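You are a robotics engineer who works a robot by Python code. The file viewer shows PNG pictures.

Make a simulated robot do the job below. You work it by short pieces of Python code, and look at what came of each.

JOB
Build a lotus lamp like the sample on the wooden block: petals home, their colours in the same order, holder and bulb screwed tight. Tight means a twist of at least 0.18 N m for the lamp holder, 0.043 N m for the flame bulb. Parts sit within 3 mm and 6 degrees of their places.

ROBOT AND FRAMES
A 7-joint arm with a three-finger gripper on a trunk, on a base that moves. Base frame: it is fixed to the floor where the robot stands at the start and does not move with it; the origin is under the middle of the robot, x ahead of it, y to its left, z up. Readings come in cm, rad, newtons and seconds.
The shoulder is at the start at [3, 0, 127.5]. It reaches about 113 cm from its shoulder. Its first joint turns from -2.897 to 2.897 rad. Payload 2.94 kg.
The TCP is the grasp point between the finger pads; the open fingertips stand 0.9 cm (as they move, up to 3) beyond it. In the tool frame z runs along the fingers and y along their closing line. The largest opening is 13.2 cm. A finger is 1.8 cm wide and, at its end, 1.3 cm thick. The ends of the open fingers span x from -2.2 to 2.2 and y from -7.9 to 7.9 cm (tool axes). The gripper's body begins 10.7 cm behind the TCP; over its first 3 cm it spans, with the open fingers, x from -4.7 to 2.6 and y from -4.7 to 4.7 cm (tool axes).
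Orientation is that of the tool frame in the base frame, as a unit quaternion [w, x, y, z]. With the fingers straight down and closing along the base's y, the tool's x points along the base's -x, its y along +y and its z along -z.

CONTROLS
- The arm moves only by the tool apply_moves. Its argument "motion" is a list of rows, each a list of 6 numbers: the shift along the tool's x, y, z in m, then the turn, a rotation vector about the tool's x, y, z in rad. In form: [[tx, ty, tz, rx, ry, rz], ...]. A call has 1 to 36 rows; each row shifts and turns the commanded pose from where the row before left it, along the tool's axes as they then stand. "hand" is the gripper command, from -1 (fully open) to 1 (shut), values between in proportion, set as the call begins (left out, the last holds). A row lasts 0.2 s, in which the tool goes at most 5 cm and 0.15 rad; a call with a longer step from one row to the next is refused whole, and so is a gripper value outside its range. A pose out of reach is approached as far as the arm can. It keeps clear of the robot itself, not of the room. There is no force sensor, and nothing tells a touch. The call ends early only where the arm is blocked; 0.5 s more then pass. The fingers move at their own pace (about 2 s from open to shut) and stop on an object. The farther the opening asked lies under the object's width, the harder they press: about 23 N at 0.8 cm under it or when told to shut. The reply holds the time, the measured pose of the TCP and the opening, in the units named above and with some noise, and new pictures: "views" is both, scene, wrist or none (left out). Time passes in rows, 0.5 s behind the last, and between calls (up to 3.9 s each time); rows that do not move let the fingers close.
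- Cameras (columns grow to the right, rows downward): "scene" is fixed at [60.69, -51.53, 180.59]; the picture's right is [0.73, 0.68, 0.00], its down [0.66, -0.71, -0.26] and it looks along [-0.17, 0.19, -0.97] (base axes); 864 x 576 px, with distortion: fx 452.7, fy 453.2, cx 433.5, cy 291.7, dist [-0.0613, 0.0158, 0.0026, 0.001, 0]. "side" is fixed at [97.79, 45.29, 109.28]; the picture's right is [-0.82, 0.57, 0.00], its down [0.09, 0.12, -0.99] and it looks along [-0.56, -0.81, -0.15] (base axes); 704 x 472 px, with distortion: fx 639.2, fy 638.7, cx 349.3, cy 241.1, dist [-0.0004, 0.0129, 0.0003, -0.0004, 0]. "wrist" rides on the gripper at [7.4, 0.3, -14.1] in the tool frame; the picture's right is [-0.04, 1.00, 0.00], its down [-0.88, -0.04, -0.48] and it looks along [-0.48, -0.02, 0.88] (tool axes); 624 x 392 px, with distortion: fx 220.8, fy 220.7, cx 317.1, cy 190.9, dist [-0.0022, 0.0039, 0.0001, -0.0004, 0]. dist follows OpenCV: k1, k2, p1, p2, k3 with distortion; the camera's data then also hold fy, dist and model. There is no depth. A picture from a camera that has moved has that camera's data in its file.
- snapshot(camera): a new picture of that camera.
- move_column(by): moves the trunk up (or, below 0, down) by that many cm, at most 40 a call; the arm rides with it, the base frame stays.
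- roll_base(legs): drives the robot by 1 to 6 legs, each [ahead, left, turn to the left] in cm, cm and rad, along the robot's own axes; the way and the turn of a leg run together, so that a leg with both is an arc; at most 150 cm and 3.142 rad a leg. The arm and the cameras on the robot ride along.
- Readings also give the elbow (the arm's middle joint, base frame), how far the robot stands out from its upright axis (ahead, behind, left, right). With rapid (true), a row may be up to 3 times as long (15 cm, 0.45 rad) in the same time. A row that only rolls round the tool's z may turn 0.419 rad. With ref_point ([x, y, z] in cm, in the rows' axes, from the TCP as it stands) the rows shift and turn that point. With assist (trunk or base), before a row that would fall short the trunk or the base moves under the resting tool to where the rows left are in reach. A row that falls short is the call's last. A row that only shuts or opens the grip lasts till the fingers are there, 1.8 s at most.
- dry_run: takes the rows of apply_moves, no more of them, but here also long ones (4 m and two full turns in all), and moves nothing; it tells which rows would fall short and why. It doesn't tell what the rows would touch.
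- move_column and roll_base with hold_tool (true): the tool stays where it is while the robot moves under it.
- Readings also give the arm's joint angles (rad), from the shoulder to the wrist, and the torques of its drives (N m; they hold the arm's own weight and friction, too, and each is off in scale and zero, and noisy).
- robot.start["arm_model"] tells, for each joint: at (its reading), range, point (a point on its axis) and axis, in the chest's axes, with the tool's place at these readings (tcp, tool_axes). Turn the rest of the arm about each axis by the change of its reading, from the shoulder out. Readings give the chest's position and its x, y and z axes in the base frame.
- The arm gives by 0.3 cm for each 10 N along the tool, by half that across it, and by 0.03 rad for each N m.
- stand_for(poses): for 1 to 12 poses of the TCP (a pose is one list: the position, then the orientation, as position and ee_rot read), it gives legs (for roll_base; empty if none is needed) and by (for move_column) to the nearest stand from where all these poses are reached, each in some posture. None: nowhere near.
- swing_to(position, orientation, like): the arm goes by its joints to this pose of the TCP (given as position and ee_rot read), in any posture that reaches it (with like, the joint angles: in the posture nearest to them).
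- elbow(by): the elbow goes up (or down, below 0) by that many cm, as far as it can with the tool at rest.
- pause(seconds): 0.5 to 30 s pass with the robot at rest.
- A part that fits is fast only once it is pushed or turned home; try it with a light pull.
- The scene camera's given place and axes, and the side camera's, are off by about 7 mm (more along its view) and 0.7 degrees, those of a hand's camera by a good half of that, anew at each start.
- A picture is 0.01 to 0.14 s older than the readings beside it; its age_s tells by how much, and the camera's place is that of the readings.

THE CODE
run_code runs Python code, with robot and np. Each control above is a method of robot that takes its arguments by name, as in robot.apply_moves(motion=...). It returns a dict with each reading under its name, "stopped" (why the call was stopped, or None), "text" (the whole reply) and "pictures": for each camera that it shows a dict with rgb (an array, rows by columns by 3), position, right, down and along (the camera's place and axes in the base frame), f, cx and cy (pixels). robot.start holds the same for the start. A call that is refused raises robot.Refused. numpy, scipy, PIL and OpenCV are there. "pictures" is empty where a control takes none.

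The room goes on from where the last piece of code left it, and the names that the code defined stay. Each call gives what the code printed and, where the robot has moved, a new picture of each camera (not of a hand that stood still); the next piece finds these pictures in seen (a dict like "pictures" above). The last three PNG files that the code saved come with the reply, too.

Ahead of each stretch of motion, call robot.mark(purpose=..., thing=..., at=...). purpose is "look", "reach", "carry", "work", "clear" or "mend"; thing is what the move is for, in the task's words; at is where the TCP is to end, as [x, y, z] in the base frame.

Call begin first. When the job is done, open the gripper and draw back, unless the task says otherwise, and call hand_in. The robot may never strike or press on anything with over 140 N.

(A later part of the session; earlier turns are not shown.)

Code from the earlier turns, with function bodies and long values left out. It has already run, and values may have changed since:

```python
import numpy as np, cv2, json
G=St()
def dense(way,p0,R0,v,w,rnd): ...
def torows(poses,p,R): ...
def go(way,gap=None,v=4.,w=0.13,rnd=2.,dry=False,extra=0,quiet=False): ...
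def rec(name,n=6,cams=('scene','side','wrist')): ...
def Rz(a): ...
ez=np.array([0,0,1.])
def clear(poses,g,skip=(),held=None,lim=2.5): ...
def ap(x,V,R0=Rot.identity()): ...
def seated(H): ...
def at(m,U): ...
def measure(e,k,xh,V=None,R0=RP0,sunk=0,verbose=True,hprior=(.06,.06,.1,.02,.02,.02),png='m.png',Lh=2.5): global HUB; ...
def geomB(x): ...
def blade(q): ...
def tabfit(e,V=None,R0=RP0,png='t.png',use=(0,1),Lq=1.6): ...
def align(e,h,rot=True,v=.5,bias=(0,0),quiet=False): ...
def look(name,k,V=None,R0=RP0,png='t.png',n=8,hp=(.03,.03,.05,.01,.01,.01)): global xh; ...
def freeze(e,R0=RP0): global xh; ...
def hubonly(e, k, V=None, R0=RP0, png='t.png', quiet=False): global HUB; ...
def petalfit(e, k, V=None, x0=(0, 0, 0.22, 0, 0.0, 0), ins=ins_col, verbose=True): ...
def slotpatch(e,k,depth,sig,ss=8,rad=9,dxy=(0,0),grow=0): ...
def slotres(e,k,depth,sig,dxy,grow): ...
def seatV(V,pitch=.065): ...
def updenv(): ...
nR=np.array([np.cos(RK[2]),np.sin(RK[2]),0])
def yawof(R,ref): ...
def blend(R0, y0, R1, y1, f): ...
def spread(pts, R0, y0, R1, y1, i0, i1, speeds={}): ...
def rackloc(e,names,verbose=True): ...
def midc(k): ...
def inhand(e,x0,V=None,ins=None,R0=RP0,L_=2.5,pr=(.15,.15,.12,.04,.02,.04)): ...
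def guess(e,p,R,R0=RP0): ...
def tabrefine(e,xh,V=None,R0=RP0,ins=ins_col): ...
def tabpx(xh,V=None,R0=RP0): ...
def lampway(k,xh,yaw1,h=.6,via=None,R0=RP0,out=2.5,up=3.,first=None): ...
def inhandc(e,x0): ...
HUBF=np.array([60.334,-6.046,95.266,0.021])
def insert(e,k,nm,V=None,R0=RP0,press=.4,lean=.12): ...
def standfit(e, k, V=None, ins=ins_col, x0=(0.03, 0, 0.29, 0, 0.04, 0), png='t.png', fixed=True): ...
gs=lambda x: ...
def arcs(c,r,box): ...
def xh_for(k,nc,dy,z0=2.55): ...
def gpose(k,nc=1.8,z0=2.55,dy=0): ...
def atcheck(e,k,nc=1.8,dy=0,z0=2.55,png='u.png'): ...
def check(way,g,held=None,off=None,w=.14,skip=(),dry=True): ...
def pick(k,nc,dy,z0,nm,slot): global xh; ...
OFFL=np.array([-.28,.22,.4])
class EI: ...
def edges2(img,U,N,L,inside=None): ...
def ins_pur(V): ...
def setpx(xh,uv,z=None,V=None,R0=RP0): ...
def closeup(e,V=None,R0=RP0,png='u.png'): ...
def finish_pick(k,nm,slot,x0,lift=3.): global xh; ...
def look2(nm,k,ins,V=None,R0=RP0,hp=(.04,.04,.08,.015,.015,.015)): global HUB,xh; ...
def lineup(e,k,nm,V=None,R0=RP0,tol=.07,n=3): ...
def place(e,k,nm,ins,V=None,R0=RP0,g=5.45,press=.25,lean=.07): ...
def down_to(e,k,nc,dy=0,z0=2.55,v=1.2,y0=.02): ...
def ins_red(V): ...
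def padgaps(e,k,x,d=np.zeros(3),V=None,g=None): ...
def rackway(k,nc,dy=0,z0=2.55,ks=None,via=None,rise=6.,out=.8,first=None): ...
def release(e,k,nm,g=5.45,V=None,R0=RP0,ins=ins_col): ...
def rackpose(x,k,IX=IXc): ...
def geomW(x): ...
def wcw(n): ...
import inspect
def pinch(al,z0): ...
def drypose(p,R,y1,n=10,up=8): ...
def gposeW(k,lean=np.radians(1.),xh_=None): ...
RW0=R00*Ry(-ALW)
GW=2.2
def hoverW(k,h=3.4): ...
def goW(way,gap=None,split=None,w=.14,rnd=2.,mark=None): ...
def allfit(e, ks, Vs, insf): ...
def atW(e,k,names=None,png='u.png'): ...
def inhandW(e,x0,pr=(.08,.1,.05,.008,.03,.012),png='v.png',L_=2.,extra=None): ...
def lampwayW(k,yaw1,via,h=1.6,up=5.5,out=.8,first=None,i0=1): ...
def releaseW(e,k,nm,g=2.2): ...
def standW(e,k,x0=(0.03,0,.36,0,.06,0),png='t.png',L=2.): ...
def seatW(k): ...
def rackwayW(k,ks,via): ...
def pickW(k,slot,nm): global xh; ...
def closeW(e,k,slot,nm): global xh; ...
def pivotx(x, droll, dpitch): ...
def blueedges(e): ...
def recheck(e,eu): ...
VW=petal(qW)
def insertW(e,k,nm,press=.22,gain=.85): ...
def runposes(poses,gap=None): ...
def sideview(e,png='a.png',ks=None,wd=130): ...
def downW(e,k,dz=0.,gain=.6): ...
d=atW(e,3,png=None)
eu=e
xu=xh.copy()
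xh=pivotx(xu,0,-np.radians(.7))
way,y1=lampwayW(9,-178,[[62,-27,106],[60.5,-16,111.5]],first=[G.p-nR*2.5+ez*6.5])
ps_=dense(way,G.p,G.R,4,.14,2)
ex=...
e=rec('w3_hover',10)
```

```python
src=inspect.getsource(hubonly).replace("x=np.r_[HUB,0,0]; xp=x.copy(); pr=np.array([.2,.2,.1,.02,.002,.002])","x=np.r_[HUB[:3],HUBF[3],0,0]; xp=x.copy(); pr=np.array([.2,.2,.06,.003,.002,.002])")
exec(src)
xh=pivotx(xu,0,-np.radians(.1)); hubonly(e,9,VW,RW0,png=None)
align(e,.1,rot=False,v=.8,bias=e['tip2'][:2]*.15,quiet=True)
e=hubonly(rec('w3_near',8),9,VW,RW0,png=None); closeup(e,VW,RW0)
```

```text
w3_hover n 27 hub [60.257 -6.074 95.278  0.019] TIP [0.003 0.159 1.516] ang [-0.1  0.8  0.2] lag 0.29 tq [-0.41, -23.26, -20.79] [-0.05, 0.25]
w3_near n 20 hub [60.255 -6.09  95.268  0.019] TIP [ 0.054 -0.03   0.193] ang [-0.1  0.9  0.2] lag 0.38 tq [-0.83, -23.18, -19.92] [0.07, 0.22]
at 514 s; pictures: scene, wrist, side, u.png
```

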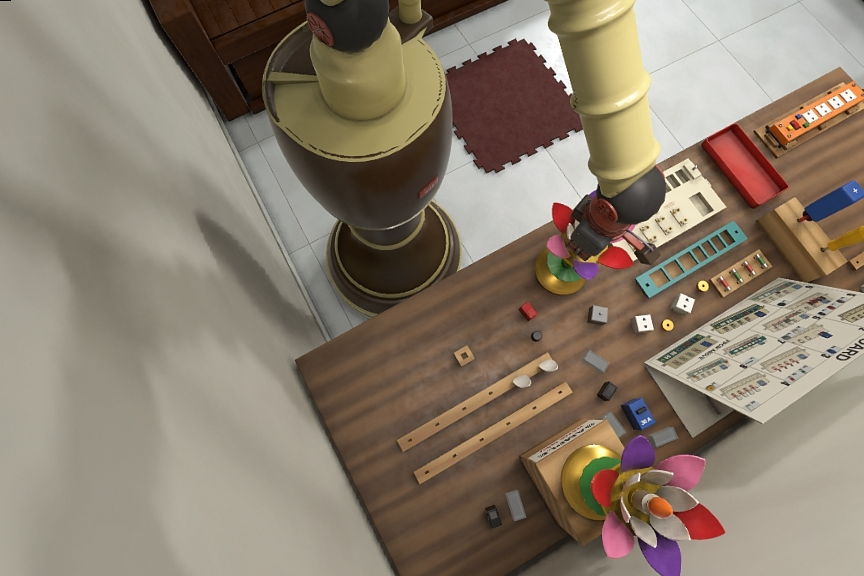

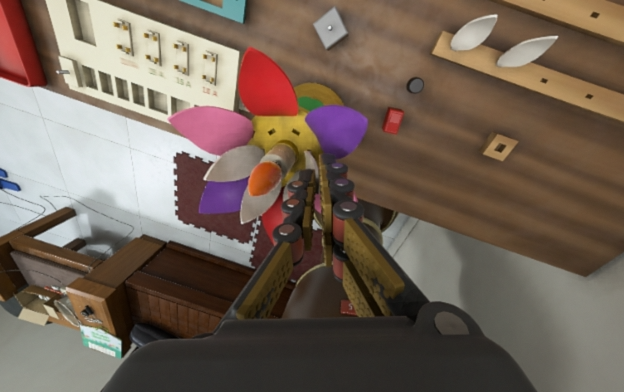

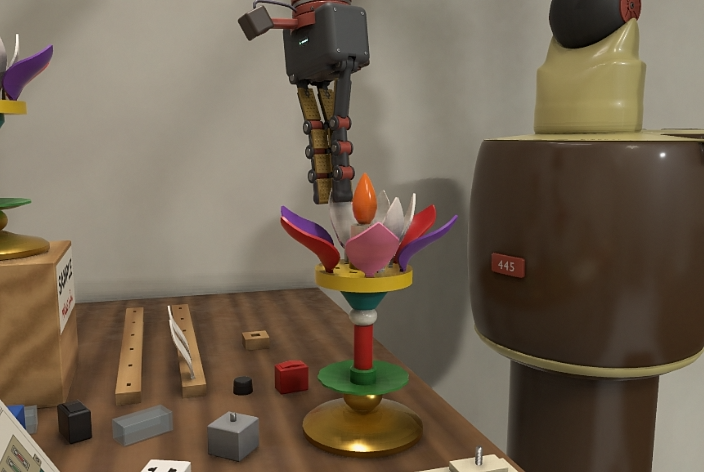

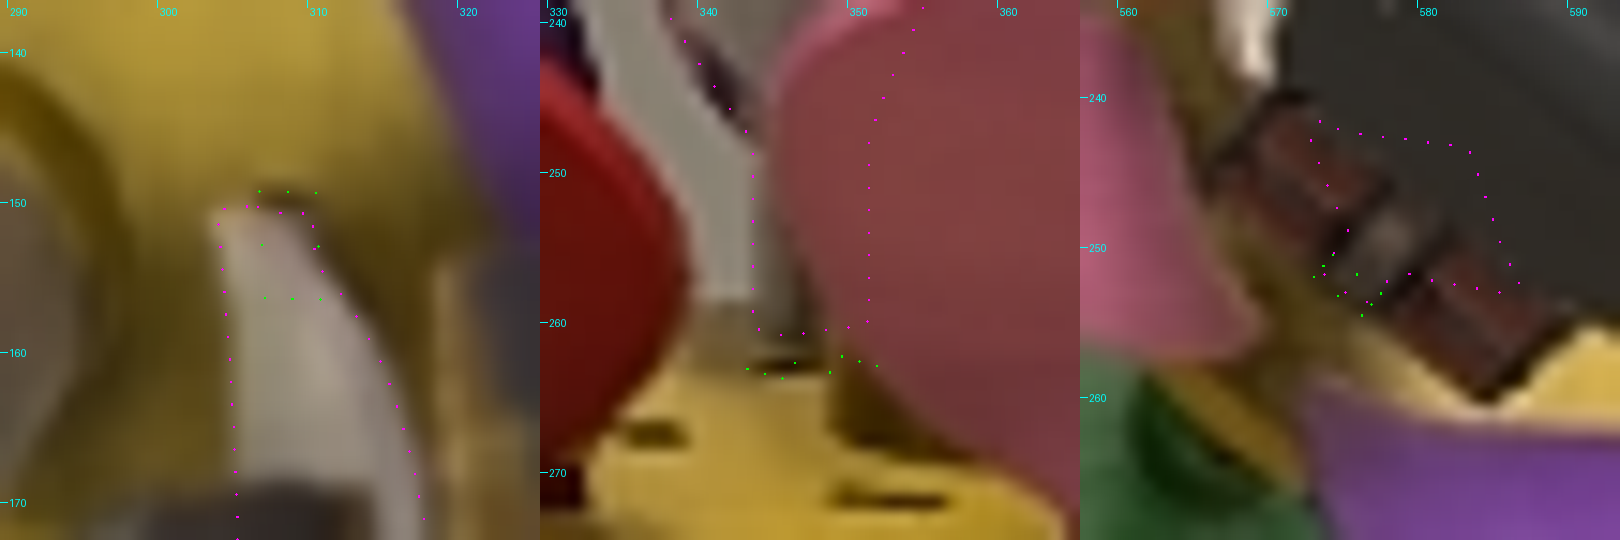

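```python
e['tip2'][0]-=.02
e,ok=insertW(e,9,'w3'); print(ok)
if ok and e['tip2'][2]<-.93 and e['lag']-e['lag0']>.08:
    e=releaseW(e,9,'w3'); xs=standW(e,9); print(padgaps(e,9,xs,V=VW))
```

```text
w3_in n 22 hub [60.238 -6.079 95.236  0.02 ] TIP [ 0.073 -0.001 -0.453] ang [-0.   0.9  0.1] lag 0.38 tq [0.11, -22.25, -19.22] [-0.16, 0.4]
w3_home n 22 hub [60.25  -6.093 95.223  0.019] TIP [ 0.083  0.005 -1.013] ang [0.1 1.  0.1] lag 0.66 tq [-0.48, -20.07, -17.01] [-0.05, 0.26]
True
t 517.5 pos [60.5, -10.94, 103.26] err [-0.114  0.062  0.478] rot [ 0.004 -0.004 -0.002] gap 2.2 
w3_rel n 22 hub [60.266 -6.049 95.228  0.019] TIP [ 0.073  0.003 -1.182] ang [-0.2  0.8  0.2] lag 0.30 tq [-0.21, -24.06, -20.15] [-0.09, 0.33]
  stands: root [ 0.01 -0.03  0.4 ] ang [-0.3  3.7 -0.4] [(53, 0.1), (17, 1.38), (0, 0)] sd 0.03 [0.2 0.1 0.3]
(np.float64(1.03), np.float64(0.79))
at 518 s; pictures: scene, wrist, side, t.png
```

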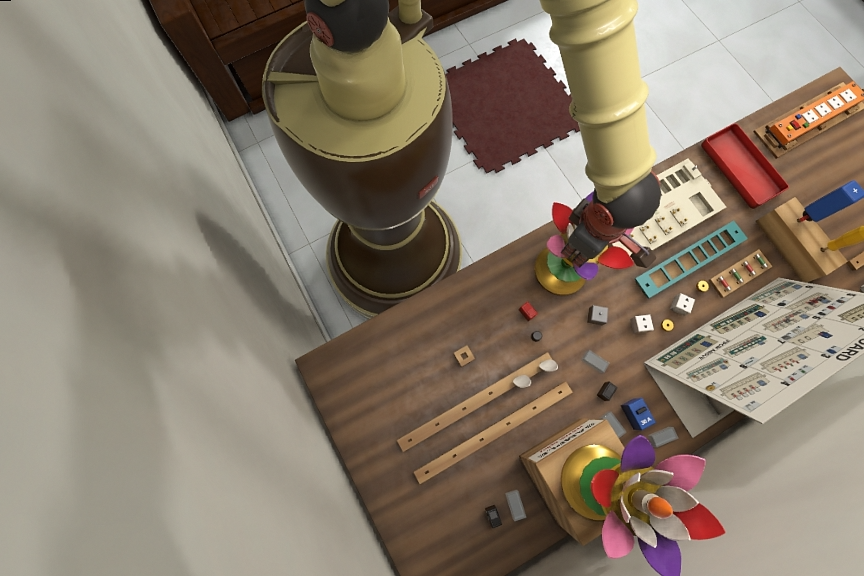

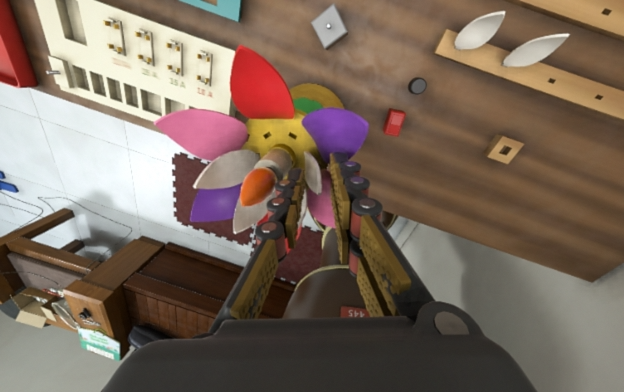

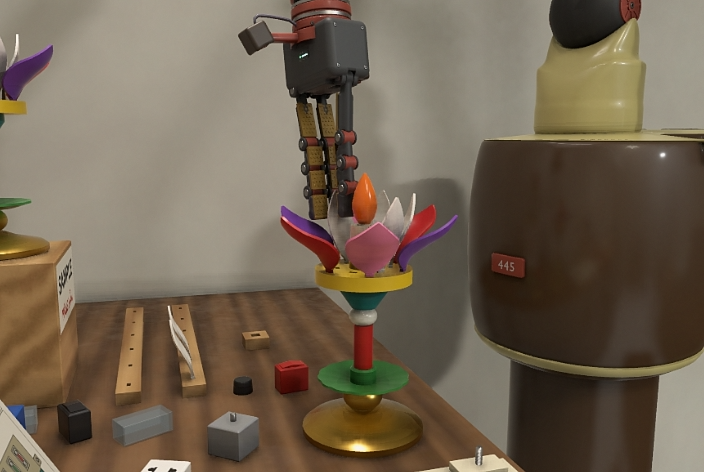

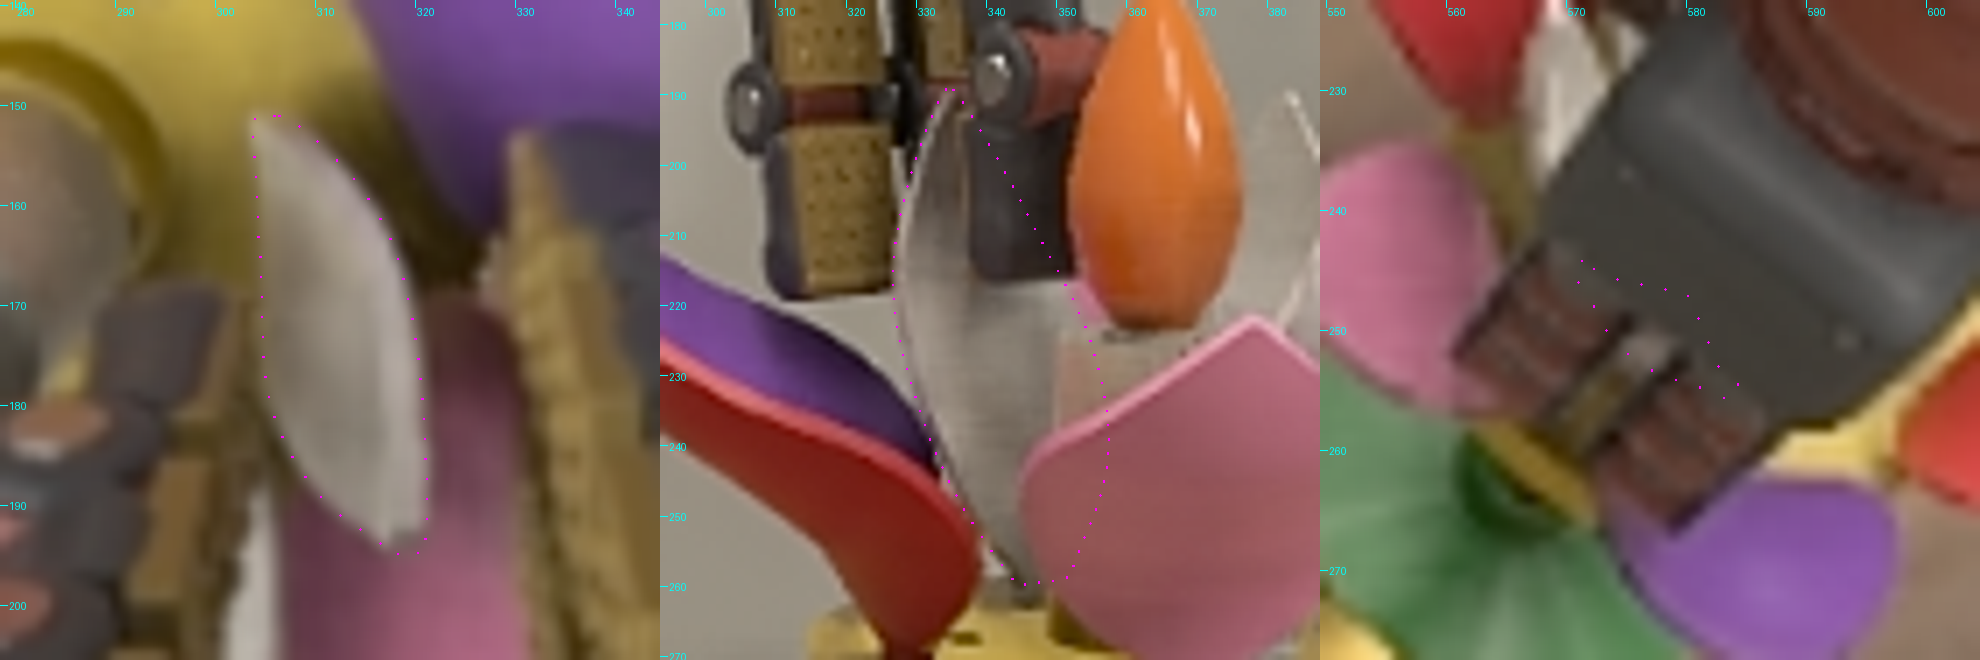

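```python
seatW(9); HUB=HUBF.copy(); updenv()
OFFR=np.array([-.2,.28,.4])
def downW(e,k,dz=0.):
    # aim at the grasp pose with the arm's usual offset after a descent
    pt,Rt=e['T']; p,R=gposeW(k); tip=np.array([0,0,2.6]); d=p+R.apply(tip)-pt-Rt.apply(tip); print('to grasp (tool)',Rt.inv().apply(d).round(2))
    d+=.7*((pt-e['cp'])-np.array([-.19,.37,.37])); dl=Rt.inv().apply(d)
    return go([(G.p+Rt.apply(dl*[1,1,.3]),None,.9),(G.p+d,None,1.2)],rnd=1.)
way,y1=rackwayW(4,9,[[62,-22,106]])
ps_=dense(way,G.p,G.R,4,.14,2); clear([(p+OFFL,R) for p,R in ps_],GW,lim=4.5); print(len(ps_),y1)
ps_=ps_; runposes(ps_[:5])
robot.mark(purpose='reach',thing='white petal',at=list(gposeW(4)[0].round(1)))
runposes(ps_[5:]); G.yaw=y1
e,ok=pickW(4,11,'w4')
```

```text
clear: s9/pair 0.51@0, lamp/single 0.88@0, s8/pair 1.03@0, s10/pair 1.05@0, w4/pair 1.14@18, s9/single 1.29@0, w4/single 1.72@18, s7/single 2.10@0, s7/pair 2.23@0, s8/single 3.57@0, s10/single 3.57@0, lamp/pair 4.16@0, sample/wrist 4.30@16, s5/single 4.37@0, w5/pair 4.49@18
19 -107.7698296299358
t 519.0 pos [60.44, -12.63, 109.09] err [-0.259  0.047  0.612] rot [ 0.007 -0.002 -0.002] gap 2.2 
t 522.9 pos [71.38, -33.87, 90.73] err [-0.21   0.272  0.415] rot [ 0.002  0.003 -0.002] gap 2.2 
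rackloc [(59, 0.11), (69, 0.1)] true-cmd [-0.167  0.287  0.271] [0.005 0.001 0.   ] dprior [ 0.109 -0.037 -0.061 -0.    -0.001 -0.   ]
to grasp (tool) [-0.04 -0.06  3.28]
t 524.4 pos [70.81, -33.87, 87.36] err [-0.369  0.221  0.361] rot [ 0.002  0.006 -0.002] gap 2.2 
rackloc [(58, 0.12), (85, 0.1)] true-cmd [-0.289  0.186  0.347] [0.006 0.002 0.   ] dprior [ 0.09   0.008  0.005  0.     0.001 -0.001]
grasp offset (tool) [0.183 0.056 0.001] ang [ 0.1 -0.2 -0.1]
before closing [ 0.115 -1.133  7.945] [-0.4  3.   0.1]
t 525.4 pos [70.82, -33.92, 87.33] err [-0.359  0.171  0.331] rot [0.005 0.006 0.001] gap 0.4 
in hand [ 0.033 -1.132  7.939] [-0.2 -0.9  0.4] 27 0.09 tab tip [ 0.029 -0.996  9.111]
t 527.1 pos [70.92, -33.9, 90.44] err [-0.259  0.191  0.441] rot [ 0.005  0.006 -0.002] gap 0.4 
in hand [ 0.127 -1.152  7.955] [ 0.2 -1.1  0.3] 29 0.1 tab tip [ 0.132 -1.011  9.126]
at 527 s; pictures: scene, wrist, side, u.png, v.png
```

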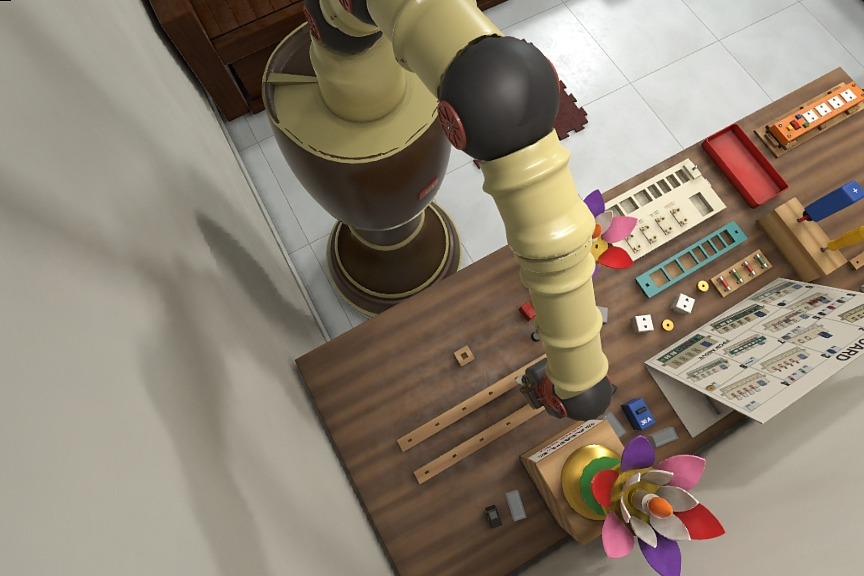

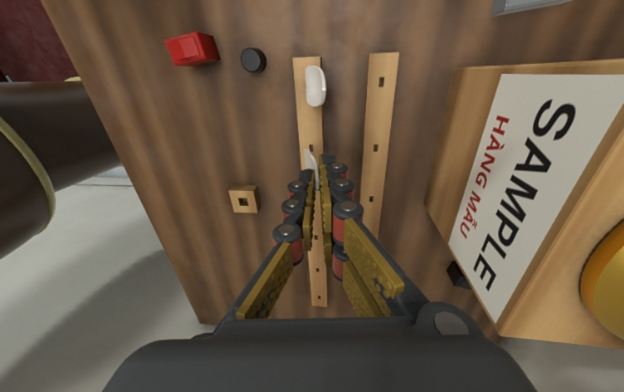

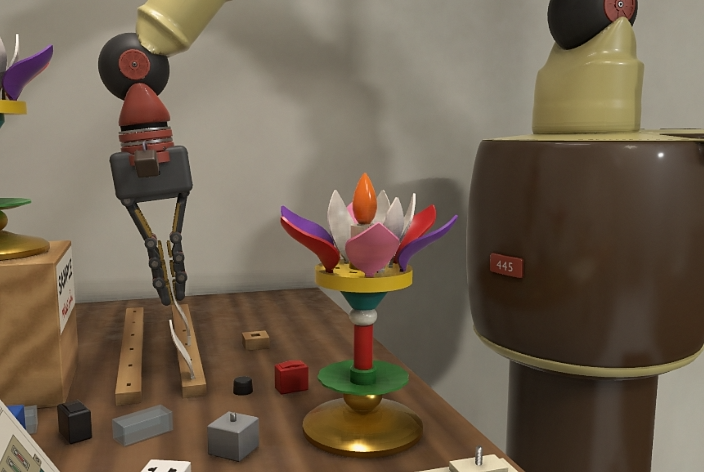

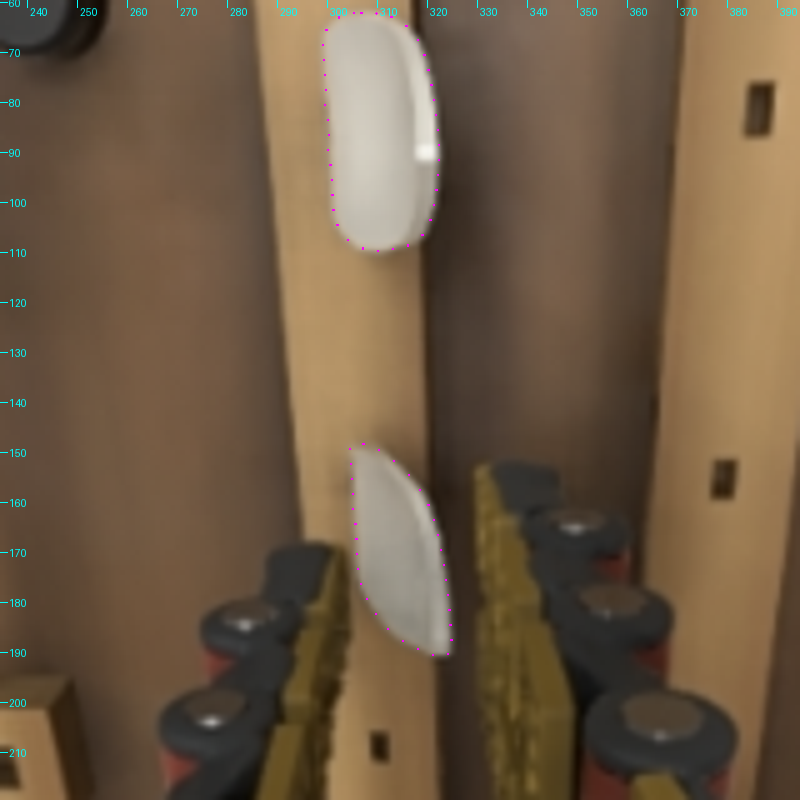

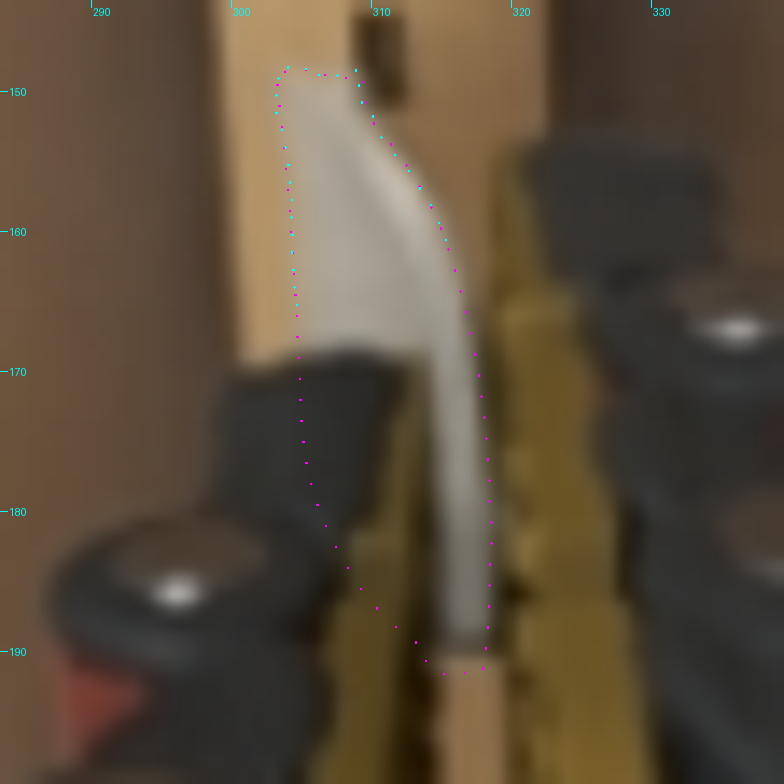

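```python
eu=e; xu=xh.copy(); HUB=HUBF.copy(); updenv()
way,y1=lampwayW(11,-118,[[66,-23,106],[65,-14,111.8]],first=[G.p-nR*2.5+ez*7])
ps_=dense(way,G.p,G.R,4,.14,2); clear([(p+OFFL,R) for p,R in ps_],.3,held=ap(xh,VW[::3],RW0),lim=4); print(len(ps_),y1)
runposes(ps_); G.yaw=y1
e=rec('w4_hover',10)
hubonly(e,11,VW,RW0,png='t.png'); closeup(e,VW,RW0); print(len(e['ms']))
```

```text
clear: lamp/held 1.12@14, s10/held 1.36@8, s9/held 1.43@14, s0/held 1.64@14, lamp/single 2.12@14, s9/pair 2.74@14, s9/single 3.37@14, lamp/pair 3.60@14, s10/pair 3.85@14, s0/pair 3.91@14, s7/held 3.95@14, s2/held 3.96@14, s3/held 3.98@14, s8/held 3.99@14
15 -119.09905248480595
t 531.1 pos [64.49, -8.68, 106.08] err [-0.263 -0.02   0.433] rot [ 0.002  0.    -0.005] gap 0.4 
w4_hover n 14 hub [60.285 -6.091 95.258  0.021] TIP [0.141 0.061 1.546] ang [0.3 0.  0.2] lag 0.34 tq [-0.34, -26.93, -21.54] [-0.18, 0.35]
7
at 531 s; pictures: scene, wrist, side, t.png, u.png
```

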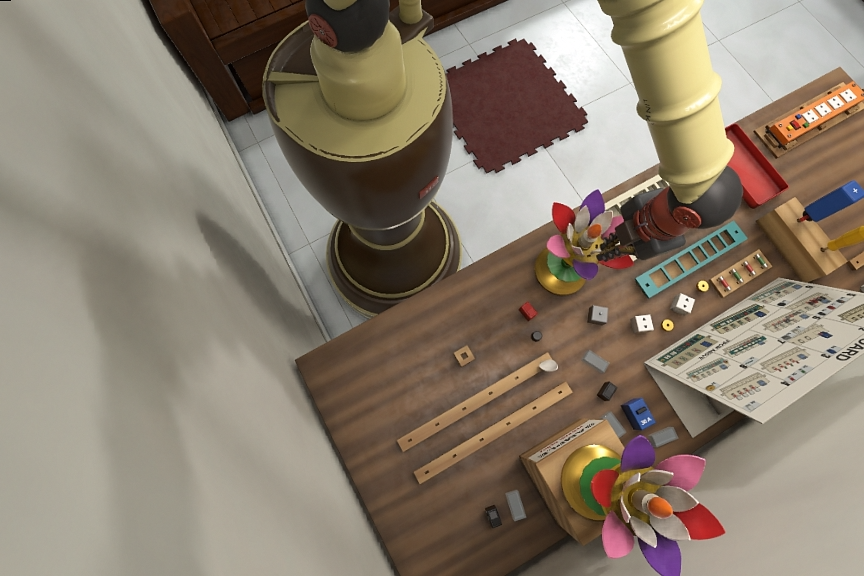

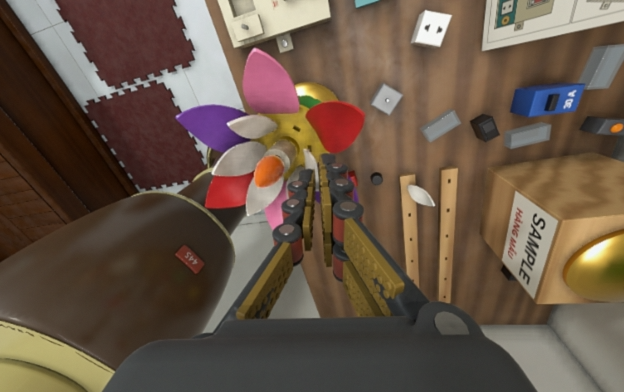

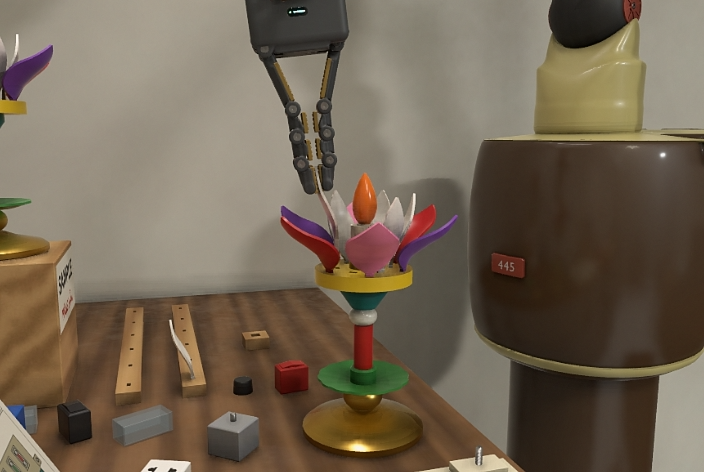

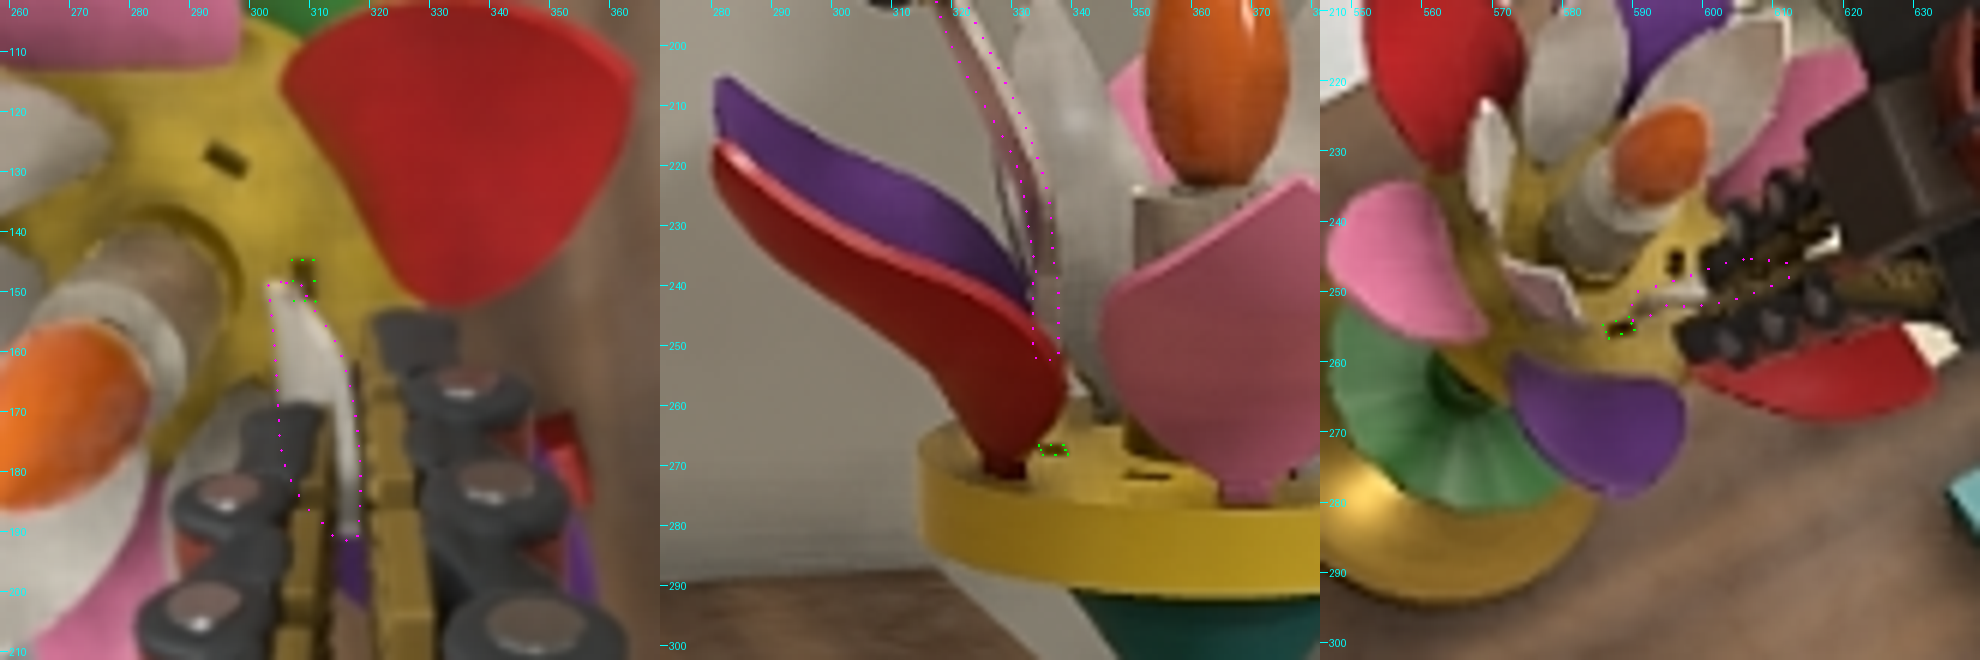

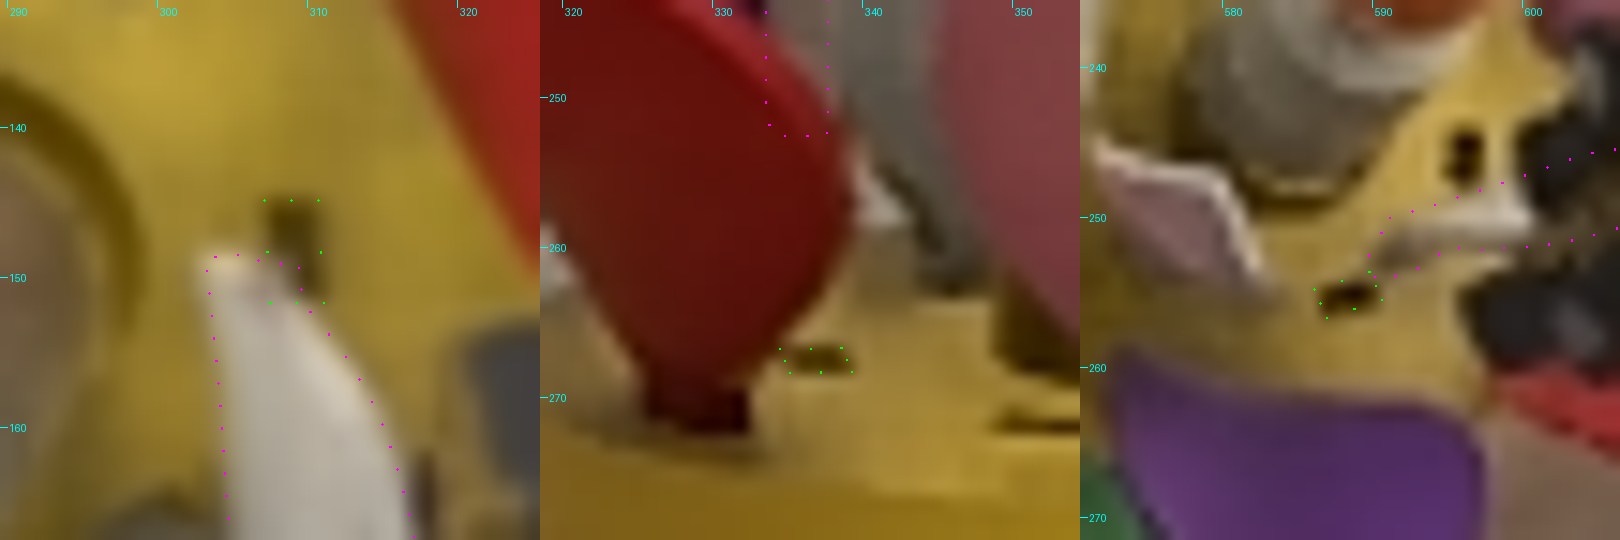

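```python
align(e,.1,rot=False,v=.8,bias=e['tip2'][:2]*.2,quiet=True)
e=hubonly(rec('w4_near',8),11,VW,RW0,png=None); closeup(e,VW,RW0)
```

```text
w4_near n 11 hub [60.274 -6.06  95.258  0.021] TIP [ 0.093 -0.077  0.18 ] ang [0.2 0.  0.3] lag 0.42 tq [0.56, -27.05, -21.04] [-0.26, 0.35]
at 532 s; pictures: scene, wrist, side, u.png
```

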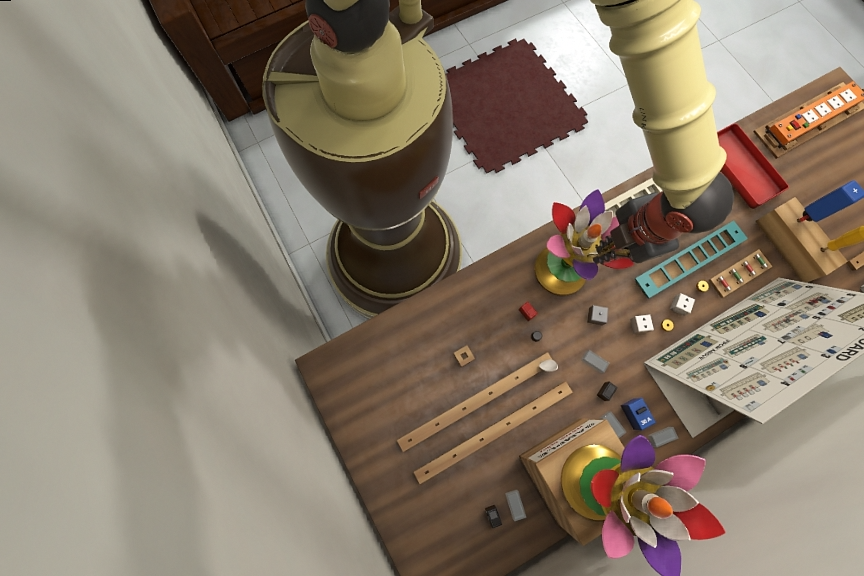

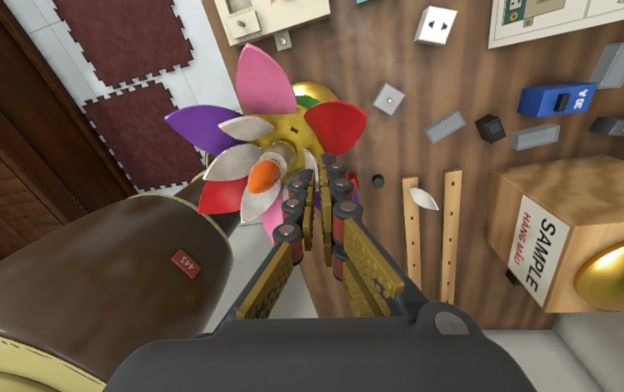

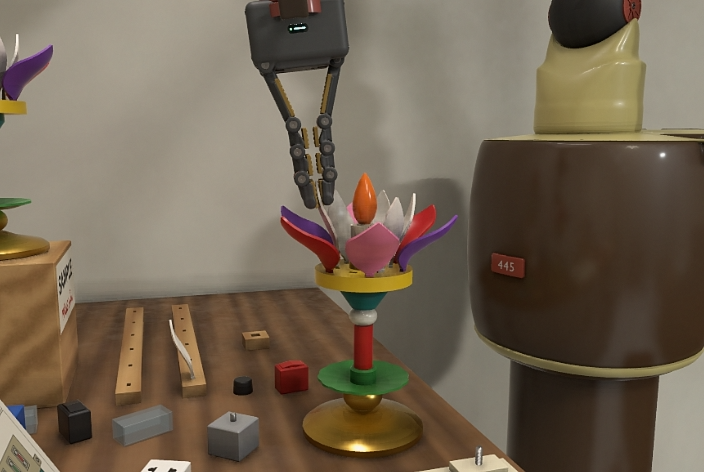

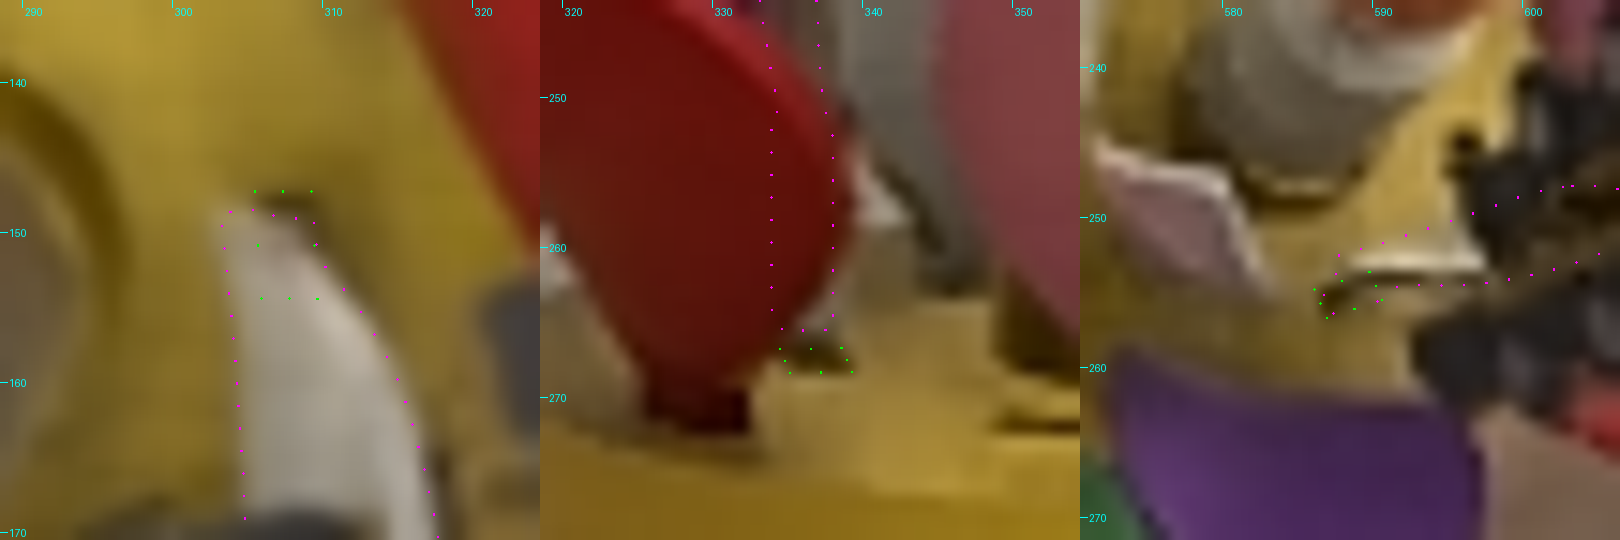

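```python
xh=pivotx(xh,0,np.radians(.3)); hubonly(e,11,VW,RW0,png=None)
e,ok=insertW(e,11,'w4'); print(ok)
if ok and e['tip2'][2]<-.93 and e['lag']-e['lag0']>.08:
    e=releaseW(e,11,'w4'); xs=standW(e,11); print(padgaps(e,11,xs,V=VW))
```

```text
w4_near n 11 hub [60.275 -6.062 95.261  0.021] TIP [ 0.052 -0.076  0.187] ang [0.2 0.3 0.3] lag 0.42 tq [0.56, -27.05, -21.04] [-0.26, 0.35]
w4_in n 11 hub [60.289 -6.06  95.252  0.021] TIP [-0.015 -0.003 -0.399] ang [0.3 0.3 0.2] lag 0.47 tq [0.04, -26.77, -21.57] [-0.12, 0.73]
w4_home n 12 hub [60.246 -6.114 95.255  0.021] TIP [-0.041  0.006 -1.045] ang [0.2 0.3 0.3] lag 0.73 tq [0.05, -23.25, -18.32] [-0.04, 0.47]
True
t 535.6 pos [64.21, -8.58, 103.48] err [-0.419 -0.005  0.591] rot [ 0.003 -0.001 -0.005] gap 2.21 
w4_rel n 11 hub [60.222 -6.129 95.272  0.021] TIP [-0.063 -0.044 -1.143] ang [0.2 0.3 0.2] lag 0.40 tq [-0.39, -26.53, -21.04] [-0.09, 0.45]
  stands: root [-0.01 -0.01  0.31] ang [-0.2  3.7 -1.3] [(62, 0.09), (31, 0.82), (22, 1.07)] sd 0.01 [0.2 0.1 0.2]
(np.float64(1.2), np.float64(0.57))
at 536 s; pictures: scene, wrist, side, t.png
```

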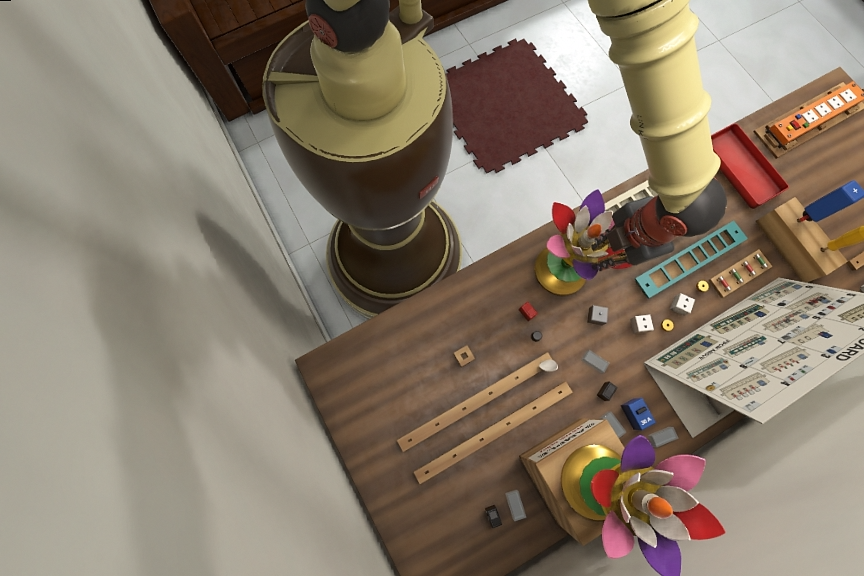

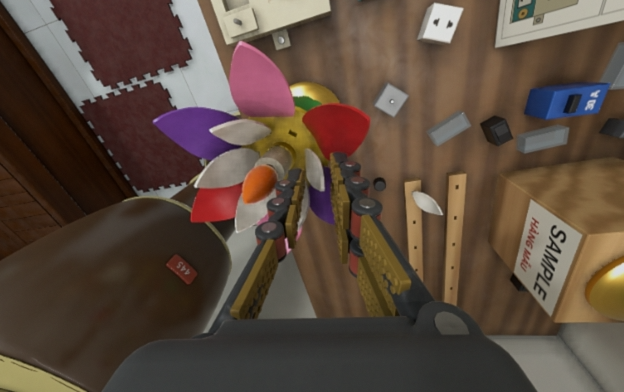

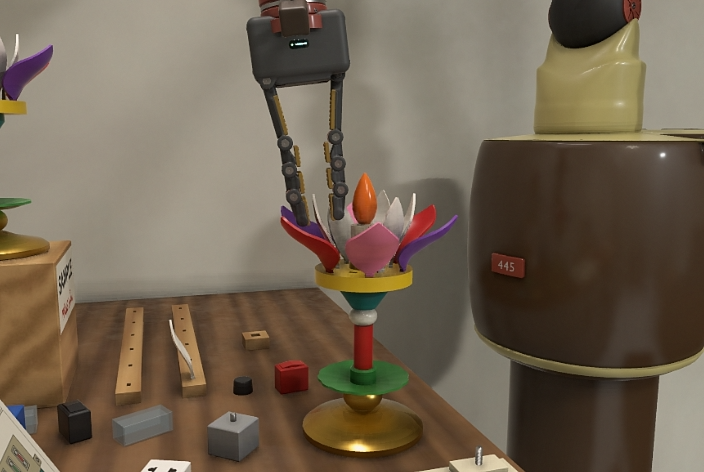

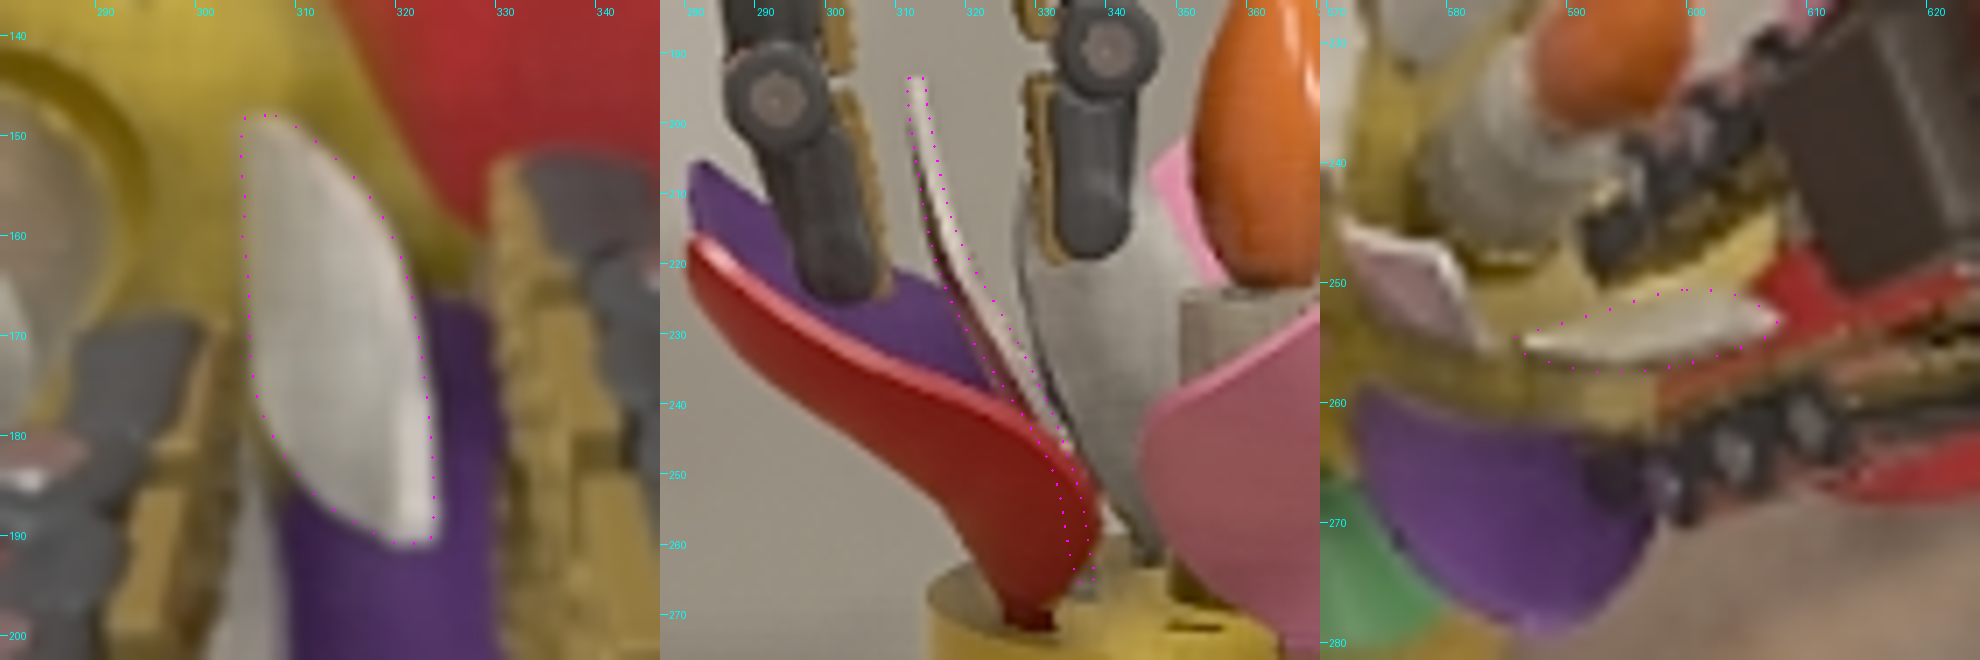

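```python
seatW(11); HUB=HUBF.copy(); updenv()
OFFR=np.array([-.22,.25,.36])
way,y1=rackwayW(5,11,[[68,-18,106]])
ps_=dense(way,G.p,G.R,4,.14,2); clear([(p+OFFL,R) for p,R in ps_],GW,lim=4.5); print(len(ps_),y1)
runposes(ps_[:5])
robot.mark(purpose='reach',thing='white petal',at=list(gposeW(5)[0].round(1)))
runposes(ps_[5:]); G.yaw=y1
e,ok=pickW(5,1,'w5')
```

```text
clear: s11/pair 0.42@0, lamp/single 0.81@0, s0/pair 1.18@0, w5/pair 1.19@14, s10/pair 1.20@0, s11/single 1.36@0, w5/single 1.74@14, s9/single 2.15@0, s9/pair 2.19@0, s10/single 3.04@7, s0/single 3.65@0, lamp/pair 4.15@0, s7/single 4.37@0, s3/single 4.49@0
15 -107.91513287807395
t 537.6 pos [65.41, -9.85, 108.84] err [-0.267 -0.064  0.404] rot [ 0.002 -0.002 -0.005] gap 2.21 
t 540.7 pos [73.41, -27.56, 90.77] err [-0.24   0.082  0.415] rot [-0.    -0.001 -0.006] gap 2.21 
rackloc [(60, 0.12)] true-cmd [-0.192  0.243  0.355] [-0.    -0.001  0.006] dprior [ 0.045  0.077  0.018  0.    -0.     0.   ]
to grasp (tool) [ 0.01 -0.07  3.4 ]
t 542.0 pos [72.88, -27.53, 87.31] err [-0.343  0.062  0.335] rot [-0.    -0.001 -0.006] gap 2.21 
rackloc [(60, 0.1)] true-cmd [-0.317  0.259  0.394] [-0.     0.001  0.006] dprior [0.044 0.18  0.066 0.    0.    0.   ]
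grasp offset (tool) [0.109 0.105 0.017] ang [0.3 0.1 0.2]
before closing [ 0.077 -1.097  7.958] [ 0.   3.2 -0.2]
t 543.2 pos [72.86, -27.54, 87.34] err [-0.363  0.052  0.365] rot [-0.    -0.001 -0.006] gap 0.39 
in hand [ 0.058 -1.107  7.962] [ 0.1 -1.3  0.7] 27 0.19 tab tip [ 0.061 -0.961  9.133]
t 544.4 pos [72.88, -27.44, 90.48] err [-0.343  0.152  0.505] rot [-0.    -0.001 -0.006] gap 0.39 
in hand [ 0.075 -1.105  7.972] [ 0.8 -1.2  0. ] 29 0.15 tab tip [ 0.092 -0.961  9.143]
at 544 s; pictures: scene, wrist, side, u.png, v.png
```

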